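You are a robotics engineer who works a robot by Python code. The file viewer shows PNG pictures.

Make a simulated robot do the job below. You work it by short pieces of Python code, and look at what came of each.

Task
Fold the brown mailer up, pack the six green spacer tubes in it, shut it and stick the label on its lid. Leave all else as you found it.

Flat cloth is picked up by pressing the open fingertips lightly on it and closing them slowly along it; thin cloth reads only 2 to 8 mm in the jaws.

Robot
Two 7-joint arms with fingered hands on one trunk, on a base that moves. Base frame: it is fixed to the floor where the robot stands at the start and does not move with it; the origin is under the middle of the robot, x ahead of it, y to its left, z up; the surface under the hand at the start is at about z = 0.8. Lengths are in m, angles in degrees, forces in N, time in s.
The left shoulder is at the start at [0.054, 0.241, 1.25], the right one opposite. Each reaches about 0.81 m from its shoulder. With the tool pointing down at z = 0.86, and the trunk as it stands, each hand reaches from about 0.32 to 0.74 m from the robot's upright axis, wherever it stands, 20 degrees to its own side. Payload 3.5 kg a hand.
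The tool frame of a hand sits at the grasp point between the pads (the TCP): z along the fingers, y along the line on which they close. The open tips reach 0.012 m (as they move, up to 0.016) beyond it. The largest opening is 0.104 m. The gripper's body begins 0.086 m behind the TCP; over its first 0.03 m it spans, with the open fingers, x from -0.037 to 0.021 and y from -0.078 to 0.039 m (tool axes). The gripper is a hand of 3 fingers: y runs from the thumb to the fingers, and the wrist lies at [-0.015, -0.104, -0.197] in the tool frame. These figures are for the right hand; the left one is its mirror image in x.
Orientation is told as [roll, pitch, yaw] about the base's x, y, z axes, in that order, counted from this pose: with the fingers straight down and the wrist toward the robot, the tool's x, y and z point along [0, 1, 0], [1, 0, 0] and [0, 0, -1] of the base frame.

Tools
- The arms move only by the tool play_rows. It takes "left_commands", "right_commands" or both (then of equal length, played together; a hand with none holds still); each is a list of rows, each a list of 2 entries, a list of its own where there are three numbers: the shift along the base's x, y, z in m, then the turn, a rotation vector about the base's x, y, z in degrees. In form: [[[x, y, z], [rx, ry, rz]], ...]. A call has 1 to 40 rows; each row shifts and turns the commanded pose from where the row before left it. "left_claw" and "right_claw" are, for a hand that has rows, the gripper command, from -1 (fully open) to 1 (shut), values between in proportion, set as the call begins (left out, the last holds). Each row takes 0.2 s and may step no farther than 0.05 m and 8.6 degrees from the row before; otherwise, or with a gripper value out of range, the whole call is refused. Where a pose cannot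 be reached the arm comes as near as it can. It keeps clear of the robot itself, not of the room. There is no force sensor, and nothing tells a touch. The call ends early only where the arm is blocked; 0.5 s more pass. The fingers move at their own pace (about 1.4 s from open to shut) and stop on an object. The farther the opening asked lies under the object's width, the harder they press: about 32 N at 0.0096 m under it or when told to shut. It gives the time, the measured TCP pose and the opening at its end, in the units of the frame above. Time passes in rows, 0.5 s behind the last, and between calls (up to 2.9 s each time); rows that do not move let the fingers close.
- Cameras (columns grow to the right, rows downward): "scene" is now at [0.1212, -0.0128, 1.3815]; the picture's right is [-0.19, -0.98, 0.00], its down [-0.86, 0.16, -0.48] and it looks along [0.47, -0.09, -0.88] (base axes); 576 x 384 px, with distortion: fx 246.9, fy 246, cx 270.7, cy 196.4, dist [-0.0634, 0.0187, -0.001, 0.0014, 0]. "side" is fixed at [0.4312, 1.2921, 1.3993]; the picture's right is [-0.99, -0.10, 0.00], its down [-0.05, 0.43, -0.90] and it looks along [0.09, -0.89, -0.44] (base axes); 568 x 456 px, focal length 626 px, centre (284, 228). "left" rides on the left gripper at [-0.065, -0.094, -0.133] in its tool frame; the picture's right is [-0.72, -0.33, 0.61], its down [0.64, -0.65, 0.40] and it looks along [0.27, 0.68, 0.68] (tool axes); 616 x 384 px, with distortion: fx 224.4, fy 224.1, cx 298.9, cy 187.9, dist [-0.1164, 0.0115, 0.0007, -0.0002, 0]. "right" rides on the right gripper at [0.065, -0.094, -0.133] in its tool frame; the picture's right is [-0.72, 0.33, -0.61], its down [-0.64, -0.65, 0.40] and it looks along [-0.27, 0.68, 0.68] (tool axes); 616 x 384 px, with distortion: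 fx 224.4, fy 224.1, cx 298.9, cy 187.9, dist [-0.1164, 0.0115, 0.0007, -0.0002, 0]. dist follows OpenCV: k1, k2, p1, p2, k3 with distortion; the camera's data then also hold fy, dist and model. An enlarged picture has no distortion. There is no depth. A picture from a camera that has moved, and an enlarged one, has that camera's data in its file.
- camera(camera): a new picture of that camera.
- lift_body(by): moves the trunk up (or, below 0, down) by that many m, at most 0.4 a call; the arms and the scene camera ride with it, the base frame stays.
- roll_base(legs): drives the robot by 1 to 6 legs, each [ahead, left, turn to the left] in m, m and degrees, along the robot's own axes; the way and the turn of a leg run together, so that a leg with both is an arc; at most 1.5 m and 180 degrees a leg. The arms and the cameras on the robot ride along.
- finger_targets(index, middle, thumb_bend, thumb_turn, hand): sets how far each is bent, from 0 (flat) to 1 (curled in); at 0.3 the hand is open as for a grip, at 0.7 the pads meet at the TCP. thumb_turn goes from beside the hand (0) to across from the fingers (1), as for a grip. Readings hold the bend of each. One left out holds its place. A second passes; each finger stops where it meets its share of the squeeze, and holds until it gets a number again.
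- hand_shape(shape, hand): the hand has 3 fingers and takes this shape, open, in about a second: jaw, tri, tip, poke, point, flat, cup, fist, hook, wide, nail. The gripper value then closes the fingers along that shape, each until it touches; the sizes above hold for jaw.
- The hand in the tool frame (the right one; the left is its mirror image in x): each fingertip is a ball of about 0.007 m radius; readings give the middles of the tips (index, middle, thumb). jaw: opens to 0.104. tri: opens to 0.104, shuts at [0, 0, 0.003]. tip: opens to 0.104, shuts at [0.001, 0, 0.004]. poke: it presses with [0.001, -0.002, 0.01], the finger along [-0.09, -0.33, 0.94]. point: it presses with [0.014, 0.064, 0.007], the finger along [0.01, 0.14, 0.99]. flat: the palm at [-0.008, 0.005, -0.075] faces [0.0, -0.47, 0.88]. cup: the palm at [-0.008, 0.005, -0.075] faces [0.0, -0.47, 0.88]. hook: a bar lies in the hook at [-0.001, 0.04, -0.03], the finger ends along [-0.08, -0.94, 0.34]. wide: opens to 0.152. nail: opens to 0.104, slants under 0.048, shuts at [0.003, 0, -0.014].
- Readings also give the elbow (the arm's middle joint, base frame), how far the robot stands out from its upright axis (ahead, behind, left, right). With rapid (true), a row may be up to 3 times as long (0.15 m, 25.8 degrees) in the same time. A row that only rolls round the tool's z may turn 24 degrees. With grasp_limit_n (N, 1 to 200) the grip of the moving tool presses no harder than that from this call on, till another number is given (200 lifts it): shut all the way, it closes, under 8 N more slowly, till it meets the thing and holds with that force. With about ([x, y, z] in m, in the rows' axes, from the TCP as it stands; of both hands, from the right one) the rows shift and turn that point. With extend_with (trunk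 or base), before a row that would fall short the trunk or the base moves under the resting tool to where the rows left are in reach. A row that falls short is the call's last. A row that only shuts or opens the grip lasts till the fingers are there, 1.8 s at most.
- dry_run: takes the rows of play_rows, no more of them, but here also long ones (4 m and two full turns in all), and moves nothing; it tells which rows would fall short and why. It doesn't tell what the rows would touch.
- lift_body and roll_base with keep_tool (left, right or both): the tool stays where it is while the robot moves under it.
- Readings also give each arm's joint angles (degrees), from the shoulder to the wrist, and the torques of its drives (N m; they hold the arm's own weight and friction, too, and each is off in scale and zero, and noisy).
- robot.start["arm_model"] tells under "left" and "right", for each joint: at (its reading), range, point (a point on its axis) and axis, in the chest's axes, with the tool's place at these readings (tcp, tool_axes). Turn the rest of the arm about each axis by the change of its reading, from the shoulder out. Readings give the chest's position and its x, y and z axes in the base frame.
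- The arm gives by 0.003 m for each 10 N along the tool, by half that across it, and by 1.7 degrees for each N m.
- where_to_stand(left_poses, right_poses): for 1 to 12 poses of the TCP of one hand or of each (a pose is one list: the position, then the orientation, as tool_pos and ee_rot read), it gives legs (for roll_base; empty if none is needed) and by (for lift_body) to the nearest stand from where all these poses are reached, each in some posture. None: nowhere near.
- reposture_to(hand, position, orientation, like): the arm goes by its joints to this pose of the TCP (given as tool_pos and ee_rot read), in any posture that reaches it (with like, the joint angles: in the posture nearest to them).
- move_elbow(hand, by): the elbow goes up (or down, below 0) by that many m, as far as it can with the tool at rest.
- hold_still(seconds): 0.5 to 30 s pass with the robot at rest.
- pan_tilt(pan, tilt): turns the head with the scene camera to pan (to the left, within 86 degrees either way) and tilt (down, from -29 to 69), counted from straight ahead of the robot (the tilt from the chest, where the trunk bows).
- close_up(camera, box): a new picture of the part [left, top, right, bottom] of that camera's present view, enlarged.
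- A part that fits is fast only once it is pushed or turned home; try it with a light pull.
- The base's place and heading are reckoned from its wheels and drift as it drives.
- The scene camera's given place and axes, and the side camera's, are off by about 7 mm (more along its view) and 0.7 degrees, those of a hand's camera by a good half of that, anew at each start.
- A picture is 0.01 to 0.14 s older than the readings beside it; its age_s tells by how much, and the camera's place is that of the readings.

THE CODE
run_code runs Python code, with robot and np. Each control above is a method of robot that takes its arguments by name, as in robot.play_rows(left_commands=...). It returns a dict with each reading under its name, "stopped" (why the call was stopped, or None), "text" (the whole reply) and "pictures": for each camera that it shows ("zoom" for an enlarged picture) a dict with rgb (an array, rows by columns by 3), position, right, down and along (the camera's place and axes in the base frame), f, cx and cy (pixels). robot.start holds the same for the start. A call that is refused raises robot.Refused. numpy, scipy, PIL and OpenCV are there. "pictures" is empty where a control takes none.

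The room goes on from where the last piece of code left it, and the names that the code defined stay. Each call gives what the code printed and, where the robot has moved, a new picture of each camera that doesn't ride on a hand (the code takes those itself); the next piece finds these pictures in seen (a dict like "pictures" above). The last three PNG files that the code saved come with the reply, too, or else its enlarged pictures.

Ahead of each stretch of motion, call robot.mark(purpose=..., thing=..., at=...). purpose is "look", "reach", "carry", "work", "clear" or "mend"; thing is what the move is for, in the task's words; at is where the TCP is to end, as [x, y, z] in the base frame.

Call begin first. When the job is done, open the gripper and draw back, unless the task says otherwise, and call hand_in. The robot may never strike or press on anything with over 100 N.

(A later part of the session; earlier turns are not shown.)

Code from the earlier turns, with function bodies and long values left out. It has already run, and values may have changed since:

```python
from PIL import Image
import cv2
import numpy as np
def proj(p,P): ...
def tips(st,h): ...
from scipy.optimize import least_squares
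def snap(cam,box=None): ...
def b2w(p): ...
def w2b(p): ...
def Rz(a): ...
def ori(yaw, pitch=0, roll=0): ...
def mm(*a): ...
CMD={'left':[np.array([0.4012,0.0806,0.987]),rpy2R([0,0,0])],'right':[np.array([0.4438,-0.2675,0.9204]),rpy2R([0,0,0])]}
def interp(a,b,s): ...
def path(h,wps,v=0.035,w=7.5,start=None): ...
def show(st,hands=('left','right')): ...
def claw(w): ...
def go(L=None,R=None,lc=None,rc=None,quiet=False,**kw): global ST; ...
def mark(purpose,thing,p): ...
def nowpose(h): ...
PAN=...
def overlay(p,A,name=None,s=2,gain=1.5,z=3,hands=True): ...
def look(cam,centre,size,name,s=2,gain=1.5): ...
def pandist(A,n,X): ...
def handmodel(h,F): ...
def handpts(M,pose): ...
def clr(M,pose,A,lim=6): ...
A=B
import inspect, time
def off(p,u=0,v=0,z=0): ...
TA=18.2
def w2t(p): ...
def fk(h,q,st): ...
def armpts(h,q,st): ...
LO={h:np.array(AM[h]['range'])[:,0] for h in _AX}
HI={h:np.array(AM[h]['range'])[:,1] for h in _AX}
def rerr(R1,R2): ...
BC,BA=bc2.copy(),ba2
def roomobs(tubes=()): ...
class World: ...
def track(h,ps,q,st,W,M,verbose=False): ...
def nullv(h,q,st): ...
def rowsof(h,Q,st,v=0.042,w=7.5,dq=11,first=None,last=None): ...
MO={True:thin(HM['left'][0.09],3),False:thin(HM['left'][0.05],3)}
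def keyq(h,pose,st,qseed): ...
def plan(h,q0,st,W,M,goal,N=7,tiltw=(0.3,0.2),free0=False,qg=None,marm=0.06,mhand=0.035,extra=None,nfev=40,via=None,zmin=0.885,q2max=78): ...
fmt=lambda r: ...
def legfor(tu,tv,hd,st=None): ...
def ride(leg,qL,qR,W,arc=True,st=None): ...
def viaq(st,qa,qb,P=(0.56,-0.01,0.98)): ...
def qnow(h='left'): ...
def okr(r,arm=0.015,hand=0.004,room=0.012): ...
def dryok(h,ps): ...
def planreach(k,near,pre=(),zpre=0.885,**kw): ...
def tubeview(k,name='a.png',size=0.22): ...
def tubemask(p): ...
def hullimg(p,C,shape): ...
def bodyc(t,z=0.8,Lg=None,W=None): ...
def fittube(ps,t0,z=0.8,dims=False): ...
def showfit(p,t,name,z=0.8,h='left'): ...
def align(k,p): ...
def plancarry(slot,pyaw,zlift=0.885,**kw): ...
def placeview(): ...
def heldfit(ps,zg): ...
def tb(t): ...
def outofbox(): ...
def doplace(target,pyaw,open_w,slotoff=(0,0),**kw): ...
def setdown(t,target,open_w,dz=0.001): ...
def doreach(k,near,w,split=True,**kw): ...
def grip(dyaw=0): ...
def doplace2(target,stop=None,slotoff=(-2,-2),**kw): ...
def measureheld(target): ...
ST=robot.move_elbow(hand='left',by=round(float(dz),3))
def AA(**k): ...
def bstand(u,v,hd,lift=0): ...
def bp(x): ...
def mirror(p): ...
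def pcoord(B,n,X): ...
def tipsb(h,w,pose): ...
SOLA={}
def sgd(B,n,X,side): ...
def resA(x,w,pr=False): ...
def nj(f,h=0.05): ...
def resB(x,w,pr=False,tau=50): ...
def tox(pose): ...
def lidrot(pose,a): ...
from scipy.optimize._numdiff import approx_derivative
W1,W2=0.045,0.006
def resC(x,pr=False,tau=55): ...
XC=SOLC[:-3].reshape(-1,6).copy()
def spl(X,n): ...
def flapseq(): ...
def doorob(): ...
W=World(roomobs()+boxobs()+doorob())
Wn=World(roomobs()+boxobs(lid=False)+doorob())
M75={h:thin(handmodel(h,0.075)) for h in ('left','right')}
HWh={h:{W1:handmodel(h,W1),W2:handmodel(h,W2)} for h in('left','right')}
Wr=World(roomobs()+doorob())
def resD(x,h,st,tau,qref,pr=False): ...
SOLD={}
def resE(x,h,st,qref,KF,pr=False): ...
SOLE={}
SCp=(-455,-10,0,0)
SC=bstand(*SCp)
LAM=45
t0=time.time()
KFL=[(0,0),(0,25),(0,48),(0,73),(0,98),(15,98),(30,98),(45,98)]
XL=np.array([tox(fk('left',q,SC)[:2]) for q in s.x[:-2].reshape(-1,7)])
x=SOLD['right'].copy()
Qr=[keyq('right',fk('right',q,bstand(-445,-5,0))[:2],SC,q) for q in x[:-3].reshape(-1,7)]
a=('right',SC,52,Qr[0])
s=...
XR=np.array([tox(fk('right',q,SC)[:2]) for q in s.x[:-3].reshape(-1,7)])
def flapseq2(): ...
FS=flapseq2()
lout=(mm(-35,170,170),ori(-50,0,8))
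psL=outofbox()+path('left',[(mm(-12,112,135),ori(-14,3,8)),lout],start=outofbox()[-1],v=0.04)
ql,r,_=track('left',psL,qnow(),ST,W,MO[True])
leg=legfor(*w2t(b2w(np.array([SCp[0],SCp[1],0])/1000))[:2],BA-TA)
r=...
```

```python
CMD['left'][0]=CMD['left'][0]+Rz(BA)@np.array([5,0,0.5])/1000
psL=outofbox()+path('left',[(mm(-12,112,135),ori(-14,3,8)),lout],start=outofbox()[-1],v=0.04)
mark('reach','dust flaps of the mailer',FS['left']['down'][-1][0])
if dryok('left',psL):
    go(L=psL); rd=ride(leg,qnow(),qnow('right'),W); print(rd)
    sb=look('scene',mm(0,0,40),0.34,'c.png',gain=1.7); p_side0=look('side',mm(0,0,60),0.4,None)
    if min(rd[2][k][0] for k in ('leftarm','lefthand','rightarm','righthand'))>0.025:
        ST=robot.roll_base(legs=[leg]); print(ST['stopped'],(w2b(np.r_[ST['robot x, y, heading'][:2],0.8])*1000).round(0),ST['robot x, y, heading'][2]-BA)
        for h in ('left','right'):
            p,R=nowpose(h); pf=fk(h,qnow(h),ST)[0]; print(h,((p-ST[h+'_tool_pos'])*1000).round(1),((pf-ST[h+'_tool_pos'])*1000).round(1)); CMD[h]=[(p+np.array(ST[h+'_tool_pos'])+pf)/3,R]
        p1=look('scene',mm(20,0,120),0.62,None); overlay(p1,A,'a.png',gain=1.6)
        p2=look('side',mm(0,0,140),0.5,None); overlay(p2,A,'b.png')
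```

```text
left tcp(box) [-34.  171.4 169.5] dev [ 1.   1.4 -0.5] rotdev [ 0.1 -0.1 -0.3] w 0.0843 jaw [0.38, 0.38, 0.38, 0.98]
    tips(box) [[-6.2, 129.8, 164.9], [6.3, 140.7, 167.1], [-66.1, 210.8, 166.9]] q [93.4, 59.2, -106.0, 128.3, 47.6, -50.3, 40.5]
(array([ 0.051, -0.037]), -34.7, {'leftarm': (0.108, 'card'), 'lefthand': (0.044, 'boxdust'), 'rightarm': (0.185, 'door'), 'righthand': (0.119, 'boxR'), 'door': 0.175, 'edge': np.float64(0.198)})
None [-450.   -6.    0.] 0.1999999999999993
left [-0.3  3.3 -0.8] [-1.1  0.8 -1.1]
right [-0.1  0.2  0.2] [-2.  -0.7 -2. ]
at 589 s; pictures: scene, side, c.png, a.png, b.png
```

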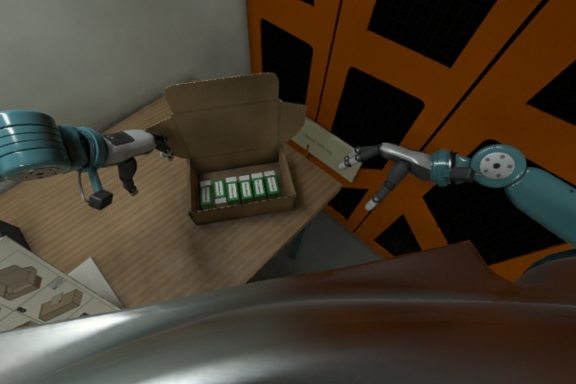

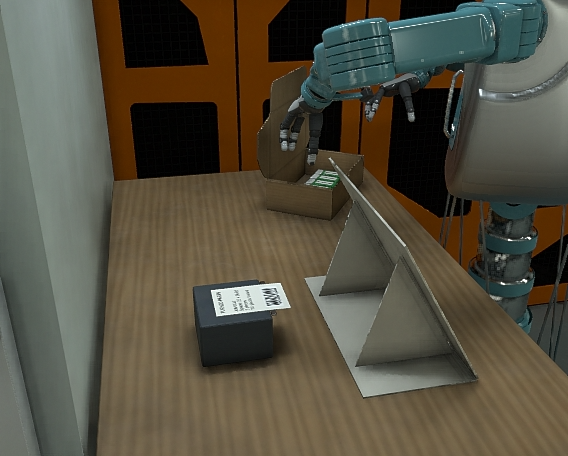

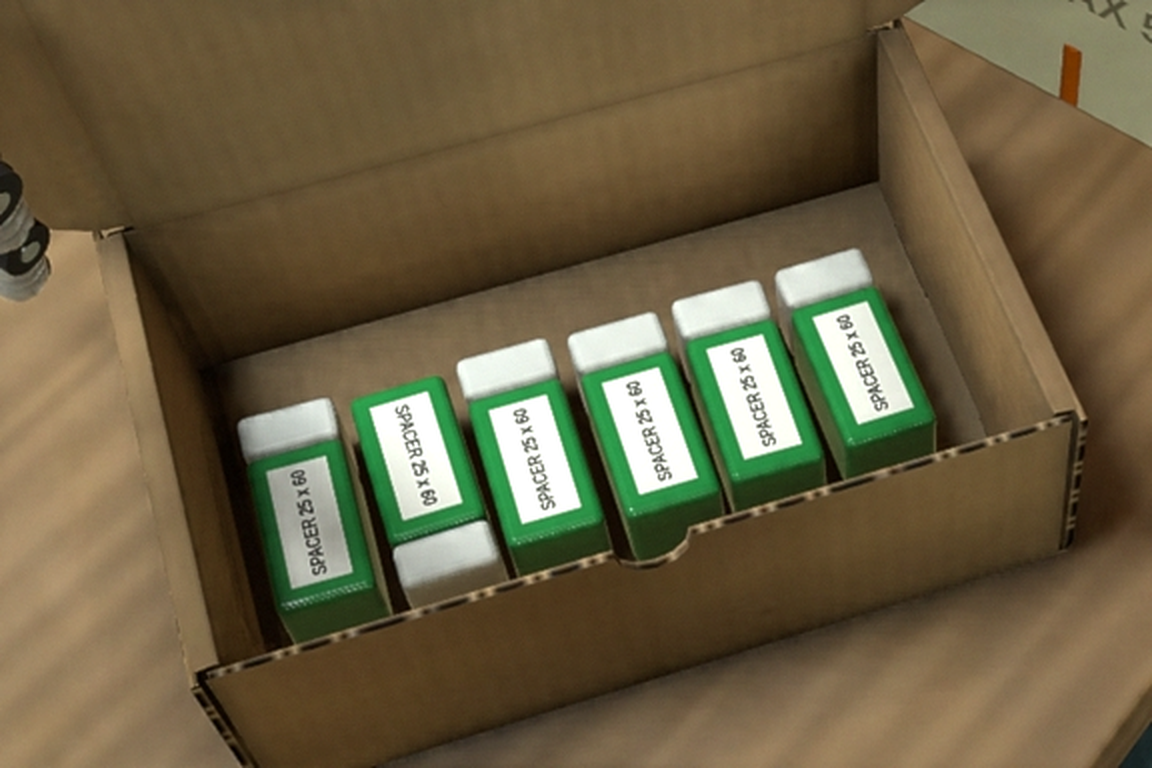

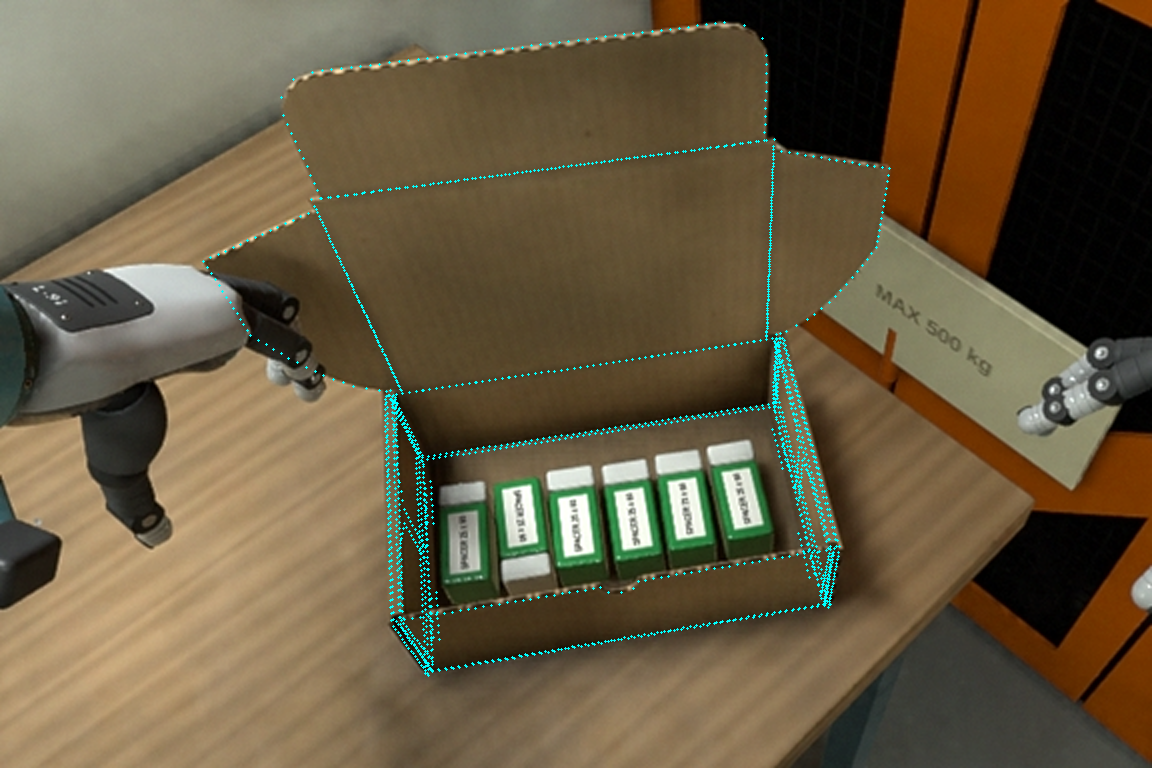

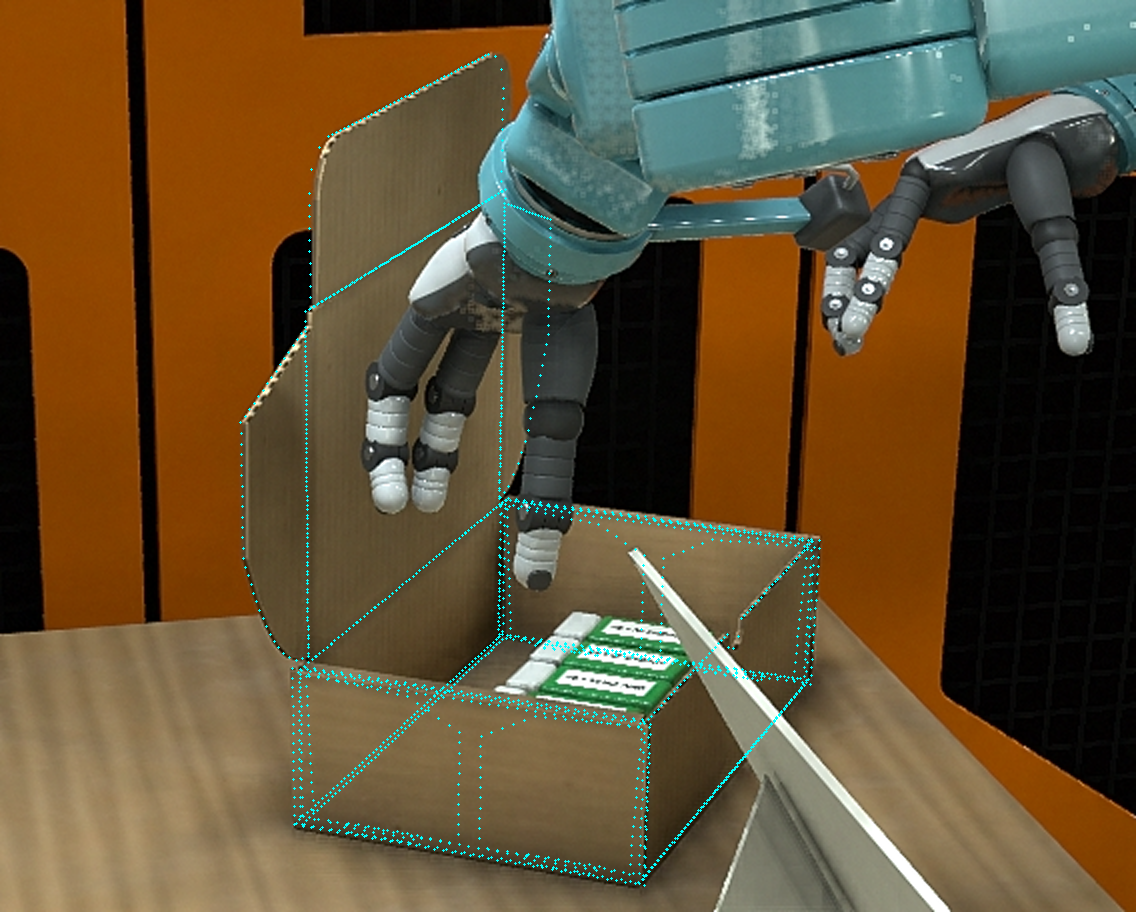

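```python
print(tb(fittube([sb],np.r_[mm(-4,90,0)[:2],BA],0.803)))
PS={}
for h in ('left','right'):
    g=FS[h]['pre2']; q=qnow(h); qg=keyq(h,g,ST,[80,42,-70,75,120,-80,-85])
    Q,_,c=plan(h,q,ST,W,M75[h],lambda t:g,qg=qg,N=6); PS[h]=rowsof(h,Q,ST,first=CMD[h],last=g)
    q1,r,_=track(h,PS[h],q,ST,W,M75[h]); print(h,len(PS[h]),q1.round(0),fmt(r)); PS[h+'ok']=okr(r)
    q1,r,_=track(h,sum([FS[h][k] for k in ('app','down','fold','close','low')],[]),q1,ST,Wn,M75[h]); print('    ',q1.round(0),fmt(r))
    print([clr(handmodel(h,0.072),p,A,6) for p in FS[h]['app']+FS[h]['down']])
def stretch(h,ps,n):
    P=[CMD[h]]+list(ps); return [interp(P[min(int(s),len(ps)-1)],P[min(int(s),len(ps)-1)+1],s-min(int(s),len(ps)-1)) for s in np.linspace(0,len(ps),n+1)[1:]]
n=max(len(PS['left']),len(PS['right'])); L=stretch('left',PS['left'],n)+FS['left']['app']; R=stretch('right',PS['right'],n)+FS['right']['app']
if PS['leftok'] and PS['rightok'] and dryok('left',L) and dryok('right',R):
    mark('reach','dust flaps of the mailer',FS['left']['down'][-1][0]); go(L=L,R=R,lc=claw(0.072),rc=claw(0.072))
    def handview(p,name,Ai=None,gain=1.6):
        im=overlay(p,Ai,gain=gain)
        for h in ('left','right'):
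            for tp in tips(ST,h):
                d=np.dot(tp-p['position'],p['along']); c=(proj(p,tp)+.5)*2-.5
                if d>0.03 and np.all(np.abs(c)<4000): cv2.circle(im,(int(c[0]),int(c[1])),int(2*0.007*p['f']/d),(255,0,255),1)
        Image.fromarray(im).save(name)
    p1=look('scene',mm(70,0,200),0.48,None); handview(p1,'a.png',A)
    pL=look('left',mm(79,130,200),0.25,None); handview(pL,'b.png',A); pR=look('right',mm(79,-130,200),0.25,None); handview(pR,'c.png',A)
```

```text
shift [ 6.5 -1.  -1.3]
[ 2.5 90.9 -1.3]
left 13 [ 93.  43. -86.  79. 130. -78. -90.] e0.0 arm 0.129 card hand 0.029 boxdust room 0.162 card q4 79 lim 20 dq 11
     [  81.   42. -111.  130.   15.  -55.   14.] e0.1 arm 0.071 card hand 0.040 boxL room 0.173 card q4 66 lim 14 dq 8
[{}, {}, {}, {}, {'palm/tuck': 5.5, 'thumb/dL': 4.0}]
right 16 [  64.   28.  -35.   77.   99. -102.  -79.] e0.1 arm 0.123 door hand 0.027 boxdust room 0.137 door q4 77 lim 13 dq 7
     [   6.   45.  -35.  123.   58.  -24. -100.] e0.1 arm 0.132 door hand 0.035 boxF room 0.146 door q4 62 lim 14 dq 8
[{}, {}, {}, {'thumb/dR': 5.0}, {'palm/tuck': 5.8, 'thumb/dR': 3.1}]
left tcp(box) [ 74.8 133.3 252.1] dev [ 1.7  1.  -0.5] rotdev [-0.3 -0.2 -0.1] w 0.0717 jaw [0.42, 0.42, 0.43, 0.99]
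    tips(box) [[49.2, 98.0, 251.1], [63.3, 89.4, 256.3], [96.2, 170.1, 244.6]] q [91.0, 34.3, -85.3, 67.6, 128.8, -78.5, -93.6]
right tcp(box) [  72.8 -131.3  246.8] dev [-0.4  0.9  0.2] rotdev [0.2 0.  0. ] w 0.0729 jaw [0.42, 0.42, 0.42, 0.99]
    tips(box) [[47.9, -96.0, 249.4], [61.3, -88.2, 252.6], [93.9, -168.0, 236.4]] q [67.4, 22.3, -37.0, 65.7, 95.5, -100.6, -85.1]
at 593 s; pictures: scene, side, a.png, b.png, c.png
```

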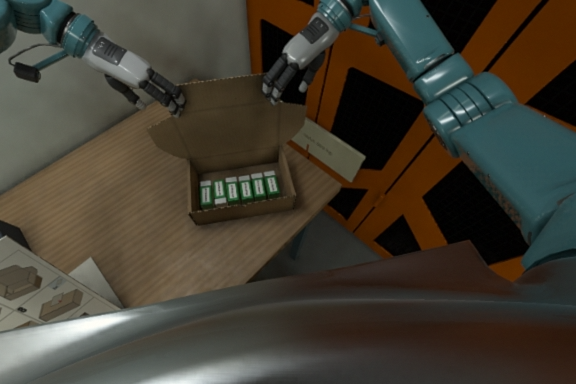

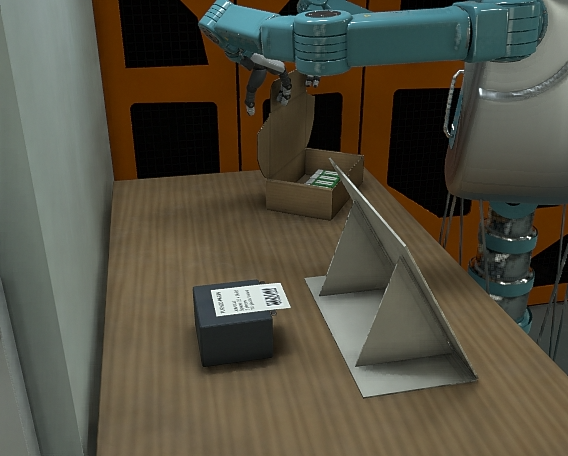

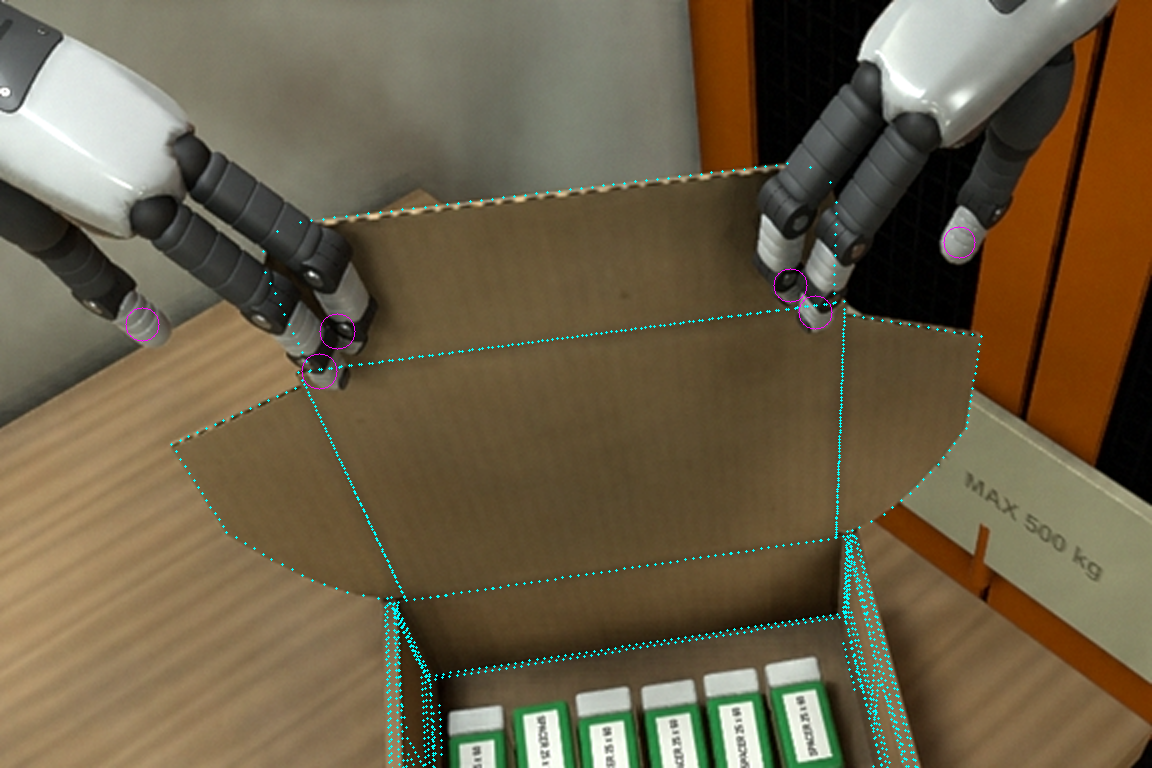

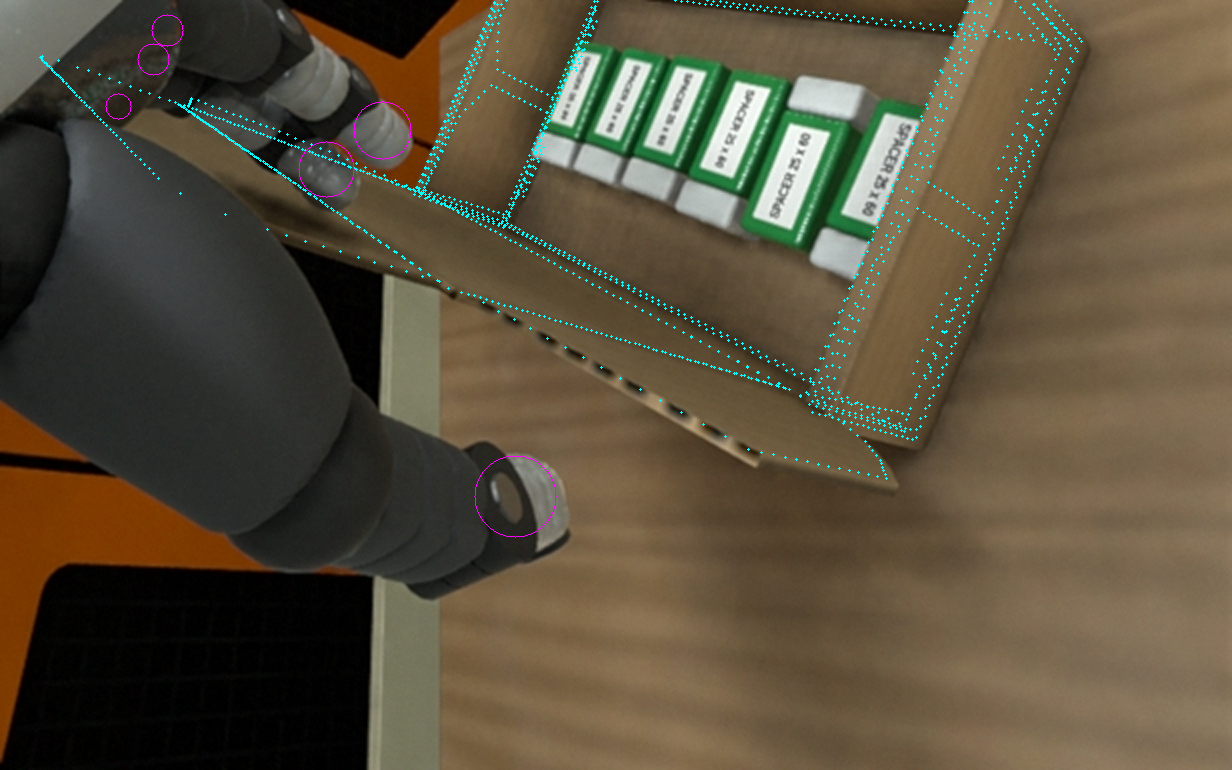

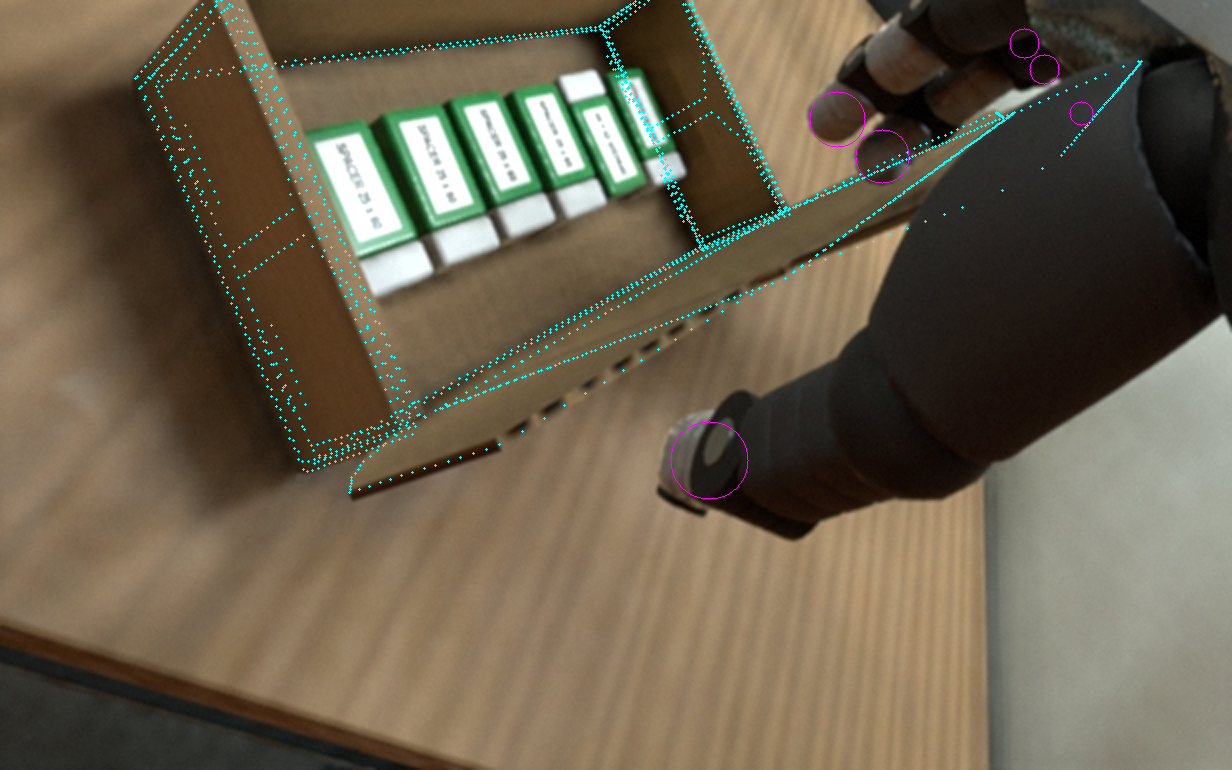

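```python
mark('work','dust flaps of the mailer',FS['left']['close'][-1][0])
go(L=[off(p,1.5,0,0) for p in FS['left']['down']],R=[off(p,2,0,0) for p in FS['right']['down']],quiet=True)
ok=go(L=FS['left']['down'][-1:]+FS['left']['fold'],R=FS['right']['down'][-1:]+FS['right']['fold'],lc=claw(W1),rc=claw(W1))
B=AA(dL=73,dR=73); p1=look('scene',mm(40,0,150),0.48,None); handview(p1,'a.png',B)
pL=look('left',mm(40,120,150),0.3,None); handview(pL,'b.png',B); pR=look('right',mm(40,-120,150),0.3,None); handview(pR,'c.png',B)
```

```text
left tcp(box) [ 42.4 108.3 189.9] dev [0.4 1.3 0.2] rotdev [-0.1  0.3  0.1] w 0.0348 jaw [0.57, 0.58, 0.56, 1.0]
    tips(box) [[40.9, 84.4, 183.2], [56.6, 87.2, 189.2], [40.5, 135.9, 188.3]] q [98.3, 44.3, -106.0, 107.4, 84.1, -37.9, -22.6]
right tcp(box) [  33.6 -109.1  187.4] dev [ 2.2 -0.7  1.7] rotdev [ 0.  -0.2 -0.2] w 0.0481 jaw [0.53, 0.53, 0.5, 1.0]
    tips(box) [[26.4, -79.5, 184.9], [40.6, -80.3, 193.8], [41.0, -142.4, 179.5]] q [36.4, 37.9, -33.9, 113.1, 71.3, -60.6, -64.0]
at 597 s; pictures: scene, side, a.png, b.png, c.png
```

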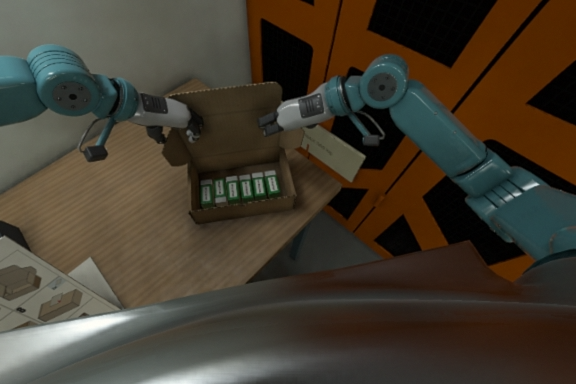

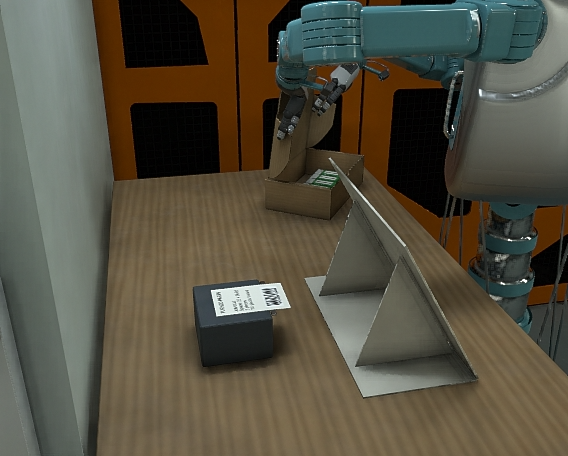

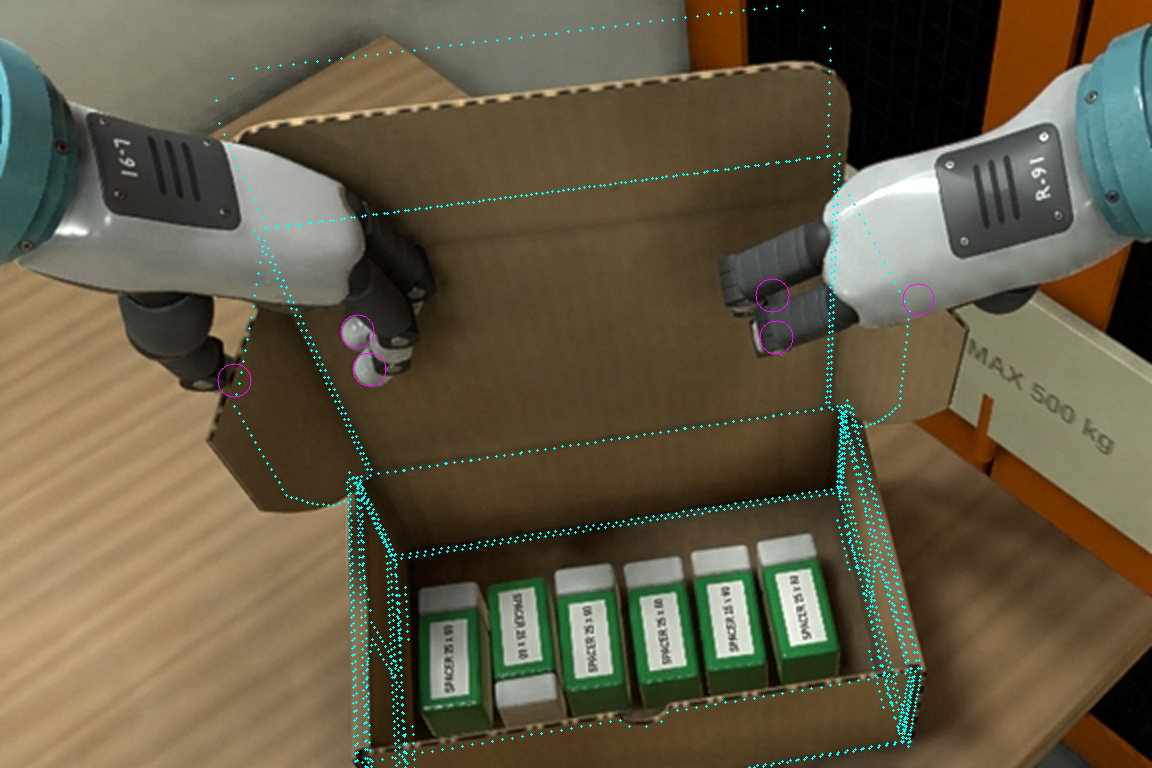

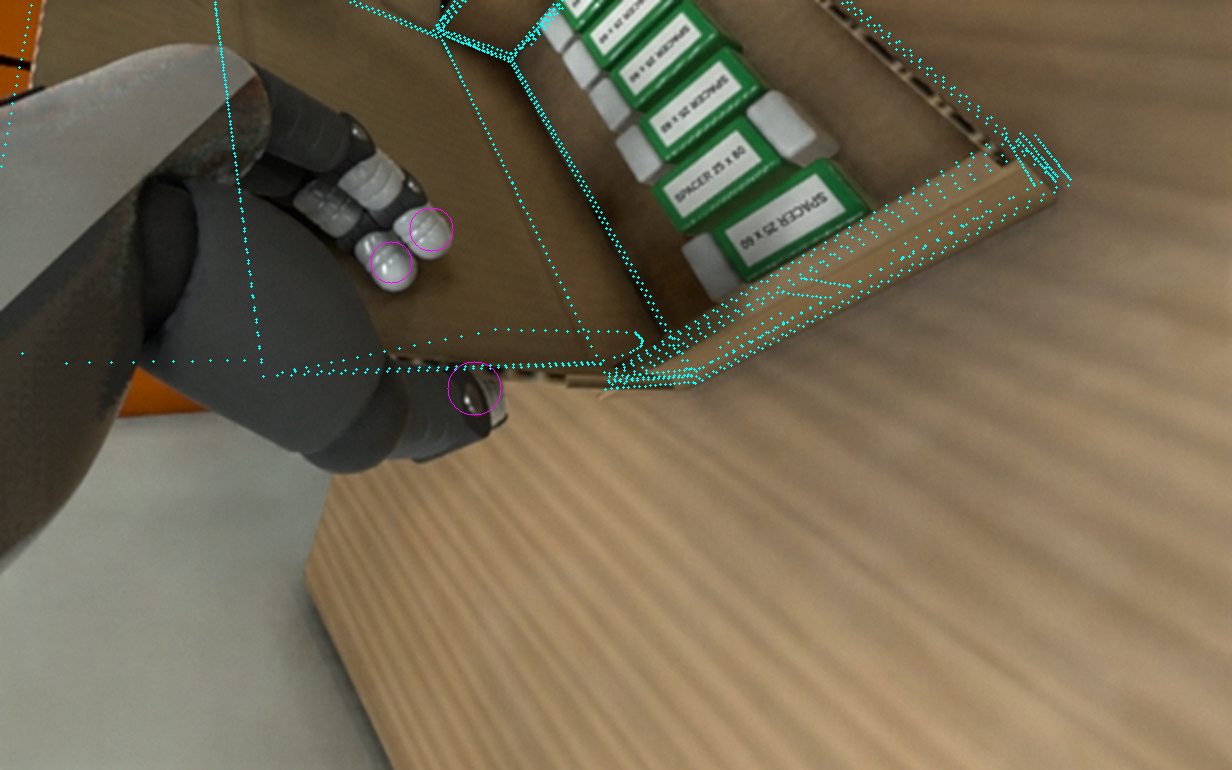

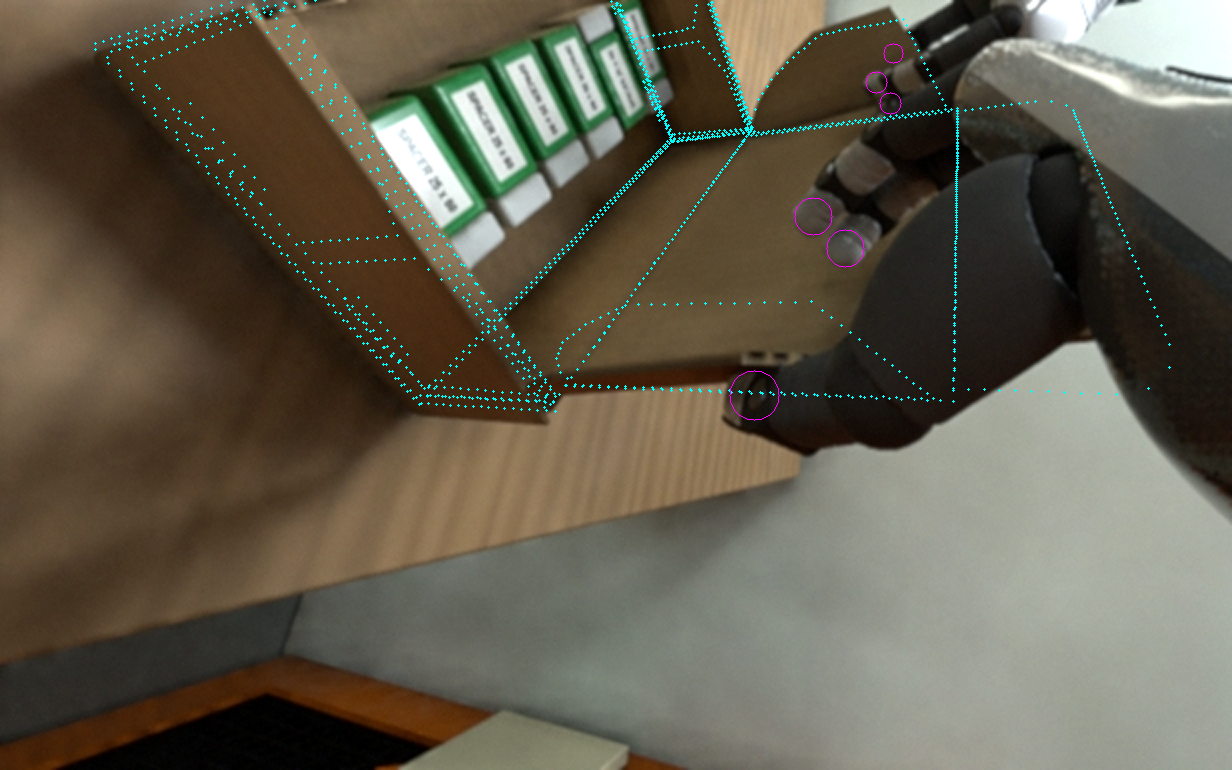

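```python
import inspect
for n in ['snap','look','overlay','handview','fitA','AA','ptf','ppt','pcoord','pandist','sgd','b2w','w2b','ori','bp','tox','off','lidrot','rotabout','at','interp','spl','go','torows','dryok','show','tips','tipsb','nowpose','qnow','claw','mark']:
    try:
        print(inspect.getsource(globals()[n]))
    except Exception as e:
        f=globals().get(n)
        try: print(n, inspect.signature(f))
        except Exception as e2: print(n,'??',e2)
print(A)
print(PAN.keys())
```

```text
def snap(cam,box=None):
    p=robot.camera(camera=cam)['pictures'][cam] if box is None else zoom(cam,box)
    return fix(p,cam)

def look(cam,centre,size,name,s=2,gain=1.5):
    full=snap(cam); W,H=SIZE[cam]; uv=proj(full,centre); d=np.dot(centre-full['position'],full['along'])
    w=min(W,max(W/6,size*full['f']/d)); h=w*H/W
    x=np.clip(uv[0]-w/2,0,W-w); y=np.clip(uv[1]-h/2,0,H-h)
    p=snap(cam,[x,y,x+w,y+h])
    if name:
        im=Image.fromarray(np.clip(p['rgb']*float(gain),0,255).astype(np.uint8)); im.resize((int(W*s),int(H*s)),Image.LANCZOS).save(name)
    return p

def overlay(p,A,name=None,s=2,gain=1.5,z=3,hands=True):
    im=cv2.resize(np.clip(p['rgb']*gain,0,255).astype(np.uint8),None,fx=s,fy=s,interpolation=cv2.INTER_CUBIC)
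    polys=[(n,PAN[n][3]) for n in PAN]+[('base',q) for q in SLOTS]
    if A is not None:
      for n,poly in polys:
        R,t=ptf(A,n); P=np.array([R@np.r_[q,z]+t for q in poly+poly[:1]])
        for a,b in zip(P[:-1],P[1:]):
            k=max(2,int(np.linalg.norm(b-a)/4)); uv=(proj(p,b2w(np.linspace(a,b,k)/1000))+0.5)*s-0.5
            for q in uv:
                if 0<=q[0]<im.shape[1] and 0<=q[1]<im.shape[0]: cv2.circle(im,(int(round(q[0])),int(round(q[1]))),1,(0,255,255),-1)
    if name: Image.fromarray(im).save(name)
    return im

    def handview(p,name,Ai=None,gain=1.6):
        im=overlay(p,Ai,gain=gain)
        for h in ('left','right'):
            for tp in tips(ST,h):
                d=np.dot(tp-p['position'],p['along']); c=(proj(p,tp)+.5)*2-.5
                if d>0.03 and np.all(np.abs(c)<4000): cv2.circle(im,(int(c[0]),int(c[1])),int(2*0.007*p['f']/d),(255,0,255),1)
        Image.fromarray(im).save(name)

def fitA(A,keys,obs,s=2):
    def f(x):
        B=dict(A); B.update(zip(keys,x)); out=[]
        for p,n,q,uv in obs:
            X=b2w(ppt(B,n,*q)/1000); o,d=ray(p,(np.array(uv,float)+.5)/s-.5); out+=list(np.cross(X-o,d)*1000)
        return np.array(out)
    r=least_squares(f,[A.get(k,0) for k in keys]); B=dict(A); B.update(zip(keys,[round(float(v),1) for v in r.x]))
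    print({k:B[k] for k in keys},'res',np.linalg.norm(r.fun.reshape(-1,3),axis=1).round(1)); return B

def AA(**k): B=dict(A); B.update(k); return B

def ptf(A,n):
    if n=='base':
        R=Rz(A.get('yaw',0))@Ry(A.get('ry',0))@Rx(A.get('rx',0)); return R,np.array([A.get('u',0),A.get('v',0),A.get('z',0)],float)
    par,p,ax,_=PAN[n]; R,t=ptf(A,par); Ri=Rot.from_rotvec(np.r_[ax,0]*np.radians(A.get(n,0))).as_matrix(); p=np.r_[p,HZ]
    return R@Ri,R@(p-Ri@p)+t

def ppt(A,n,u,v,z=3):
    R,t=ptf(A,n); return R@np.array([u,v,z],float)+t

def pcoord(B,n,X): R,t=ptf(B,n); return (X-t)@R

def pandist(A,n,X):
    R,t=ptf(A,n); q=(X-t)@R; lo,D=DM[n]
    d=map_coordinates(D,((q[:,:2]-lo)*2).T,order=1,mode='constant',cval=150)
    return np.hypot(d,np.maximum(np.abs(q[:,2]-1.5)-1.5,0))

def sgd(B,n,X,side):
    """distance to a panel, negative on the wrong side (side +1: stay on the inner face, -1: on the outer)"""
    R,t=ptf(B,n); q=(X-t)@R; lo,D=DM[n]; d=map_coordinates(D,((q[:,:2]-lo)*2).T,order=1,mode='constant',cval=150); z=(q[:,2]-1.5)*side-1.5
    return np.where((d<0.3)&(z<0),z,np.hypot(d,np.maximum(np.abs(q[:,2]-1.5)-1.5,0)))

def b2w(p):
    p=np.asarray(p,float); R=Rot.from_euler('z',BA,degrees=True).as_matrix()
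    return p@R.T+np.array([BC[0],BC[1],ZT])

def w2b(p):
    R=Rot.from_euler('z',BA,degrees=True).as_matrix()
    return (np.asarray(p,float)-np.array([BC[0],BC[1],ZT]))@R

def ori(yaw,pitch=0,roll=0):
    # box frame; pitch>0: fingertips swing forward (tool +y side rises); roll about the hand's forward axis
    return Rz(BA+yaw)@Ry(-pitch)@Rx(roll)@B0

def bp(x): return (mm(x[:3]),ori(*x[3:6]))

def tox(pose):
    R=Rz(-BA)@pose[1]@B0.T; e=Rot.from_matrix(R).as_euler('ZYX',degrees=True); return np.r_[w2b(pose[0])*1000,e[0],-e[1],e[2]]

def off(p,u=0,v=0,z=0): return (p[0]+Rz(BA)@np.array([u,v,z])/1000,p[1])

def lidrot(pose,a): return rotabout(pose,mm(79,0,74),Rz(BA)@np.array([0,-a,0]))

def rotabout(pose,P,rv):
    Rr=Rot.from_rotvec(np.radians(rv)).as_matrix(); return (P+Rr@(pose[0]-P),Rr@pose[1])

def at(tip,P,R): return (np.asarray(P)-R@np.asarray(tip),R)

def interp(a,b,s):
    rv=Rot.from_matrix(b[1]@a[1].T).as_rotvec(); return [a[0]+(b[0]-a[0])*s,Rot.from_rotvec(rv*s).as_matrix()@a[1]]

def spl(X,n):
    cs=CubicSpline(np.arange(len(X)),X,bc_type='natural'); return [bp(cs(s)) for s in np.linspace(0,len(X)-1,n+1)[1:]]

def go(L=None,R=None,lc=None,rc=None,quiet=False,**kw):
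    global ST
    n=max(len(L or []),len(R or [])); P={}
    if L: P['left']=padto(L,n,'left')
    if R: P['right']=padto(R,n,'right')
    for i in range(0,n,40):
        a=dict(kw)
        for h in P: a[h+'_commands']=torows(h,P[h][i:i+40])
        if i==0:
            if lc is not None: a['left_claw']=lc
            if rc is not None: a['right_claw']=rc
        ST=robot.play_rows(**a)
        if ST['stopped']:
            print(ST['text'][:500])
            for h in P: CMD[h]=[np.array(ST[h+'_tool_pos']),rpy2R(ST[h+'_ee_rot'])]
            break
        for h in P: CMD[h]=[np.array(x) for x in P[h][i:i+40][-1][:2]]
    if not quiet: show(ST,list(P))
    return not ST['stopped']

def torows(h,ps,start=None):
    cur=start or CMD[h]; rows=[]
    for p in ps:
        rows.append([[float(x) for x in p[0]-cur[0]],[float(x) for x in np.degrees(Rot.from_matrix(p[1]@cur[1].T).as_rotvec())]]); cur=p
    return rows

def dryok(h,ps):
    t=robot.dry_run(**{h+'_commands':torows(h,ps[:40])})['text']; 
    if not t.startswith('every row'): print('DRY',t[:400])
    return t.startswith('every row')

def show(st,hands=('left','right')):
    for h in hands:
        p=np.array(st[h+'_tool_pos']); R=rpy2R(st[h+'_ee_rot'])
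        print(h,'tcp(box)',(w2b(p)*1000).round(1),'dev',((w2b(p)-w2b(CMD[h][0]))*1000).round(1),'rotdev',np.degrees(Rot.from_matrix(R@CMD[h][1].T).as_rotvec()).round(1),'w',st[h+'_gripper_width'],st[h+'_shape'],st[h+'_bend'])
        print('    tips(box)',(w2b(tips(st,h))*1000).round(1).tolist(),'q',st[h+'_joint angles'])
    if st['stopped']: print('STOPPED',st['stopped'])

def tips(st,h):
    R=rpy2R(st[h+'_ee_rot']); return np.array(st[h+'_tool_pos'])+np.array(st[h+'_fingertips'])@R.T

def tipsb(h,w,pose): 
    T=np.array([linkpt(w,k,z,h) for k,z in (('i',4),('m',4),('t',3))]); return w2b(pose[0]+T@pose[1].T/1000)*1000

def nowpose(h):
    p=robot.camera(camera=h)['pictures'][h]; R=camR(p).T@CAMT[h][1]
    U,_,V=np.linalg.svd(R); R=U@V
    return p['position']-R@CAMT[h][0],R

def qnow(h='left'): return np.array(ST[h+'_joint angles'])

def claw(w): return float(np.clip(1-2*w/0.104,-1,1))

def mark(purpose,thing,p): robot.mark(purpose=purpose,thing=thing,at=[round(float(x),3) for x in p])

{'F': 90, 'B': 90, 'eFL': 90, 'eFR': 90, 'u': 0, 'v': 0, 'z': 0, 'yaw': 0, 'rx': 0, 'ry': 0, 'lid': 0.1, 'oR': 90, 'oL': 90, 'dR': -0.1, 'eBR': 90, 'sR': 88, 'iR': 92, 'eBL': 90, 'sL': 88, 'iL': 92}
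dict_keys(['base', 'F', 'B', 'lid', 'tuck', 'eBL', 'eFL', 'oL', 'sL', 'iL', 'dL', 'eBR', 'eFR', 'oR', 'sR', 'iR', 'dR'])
at 597 s; pictures: none, as the robot has not moved
```

```python
for n in ['lid','tuck','dL','dR']: print(n,PAN[n])
show(ST)
p1=look('scene',mm(30,0,150),0.5,'a1.png',gain=1.5)
pS=look('side',mm(30,0,130),0.5,'a2.png',gain=1.3)
pL=snap('left'); pR=snap('right')
B=AA(lid=97,dL=58,dR=45,tuck=0)
im=np.vstack([overlay(pL,None),overlay(pR,None)]); Image.fromarray(im).save('a3.png')
for h in FS: 
    for k in FS[h]: print(h,k,len(FS[h][k]),tox(FS[h][k][-1]).round(1))
```

```text
lid ('B', (151.5, 0), (0, -1), [(151.5, 114.3), (305.4, 114.3), (305.4, -114.3), (151.5, -114.3)])
tuck ('lid', (305.4, 0), (0, -1), [(305.4, 109.5), (353, 109.5), (362, 107), (369.5, 99), (372, 90), (372, -90), (369.5, -99), (362, -107), (353, -109.5), (305.4, -109.5)])
dL ('lid', (0, 114.3), (1, 0), [(154.5, 114.3), (299, 114.3), (276.5, 178), (219.7, 178), (197, 166), (178, 153), (165, 140), (157, 127)])
dR ('lid', (0, -114.3), (-1, 0), [(154.5, -114.3), (299, -114.3), (276.5, -178), (219.7, -178), (197, -166), (178, -153), (165, -140), (157, -127)])
left tcp(box) [ 42.4 108.3 189.9] dev [0.4 1.3 0.2] rotdev [-0.1  0.3  0.1] w 0.0348 jaw [0.57, 0.58, 0.56, 1.0]
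    tips(box) [[40.9, 84.4, 183.2], [56.6, 87.2, 189.2], [40.5, 135.9, 188.3]] q [98.3, 44.3, -106.0, 107.4, 84.1, -37.9, -22.6]
right tcp(box) [  33.6 -109.1  187.4] dev [ 2.2 -0.7  1.7] rotdev [ 0.  -0.2 -0.2] w 0.0481 jaw [0.53, 0.53, 0.5, 1.0]
    tips(box) [[26.4, -79.5, 184.9], [40.6, -80.3, 193.8], [41.0, -142.4, 179.5]] q [36.4, 37.9, -33.9, 113.1, 71.3, -60.6, -64.0]
Traceback (most recent call last):
  File "code216", line 9, in <module>
    for k in FS[h]: print(h,k,len(FS[h][k]),tox(FS[h][k][-1]).round(1))
                                            ~~~^^^^^^^^^^^^^^
  File "code205", line 17, in tox
    R=Rz(-BA)@pose[1]@B0.T; e=Rot.from_matrix(R).as_euler('ZYX',degrees=True); return np.r_[w2b(pose[0])*1000,e[0],-e[1],e[2]]
                              ~~~~~~~~~~~~~~~^^^
ValueError: Expected `matrix` to have shape (3, 3) or (N, 3, 3), got (3,)
at 597 s; pictures: a1.png, a2.png, a3.png
```

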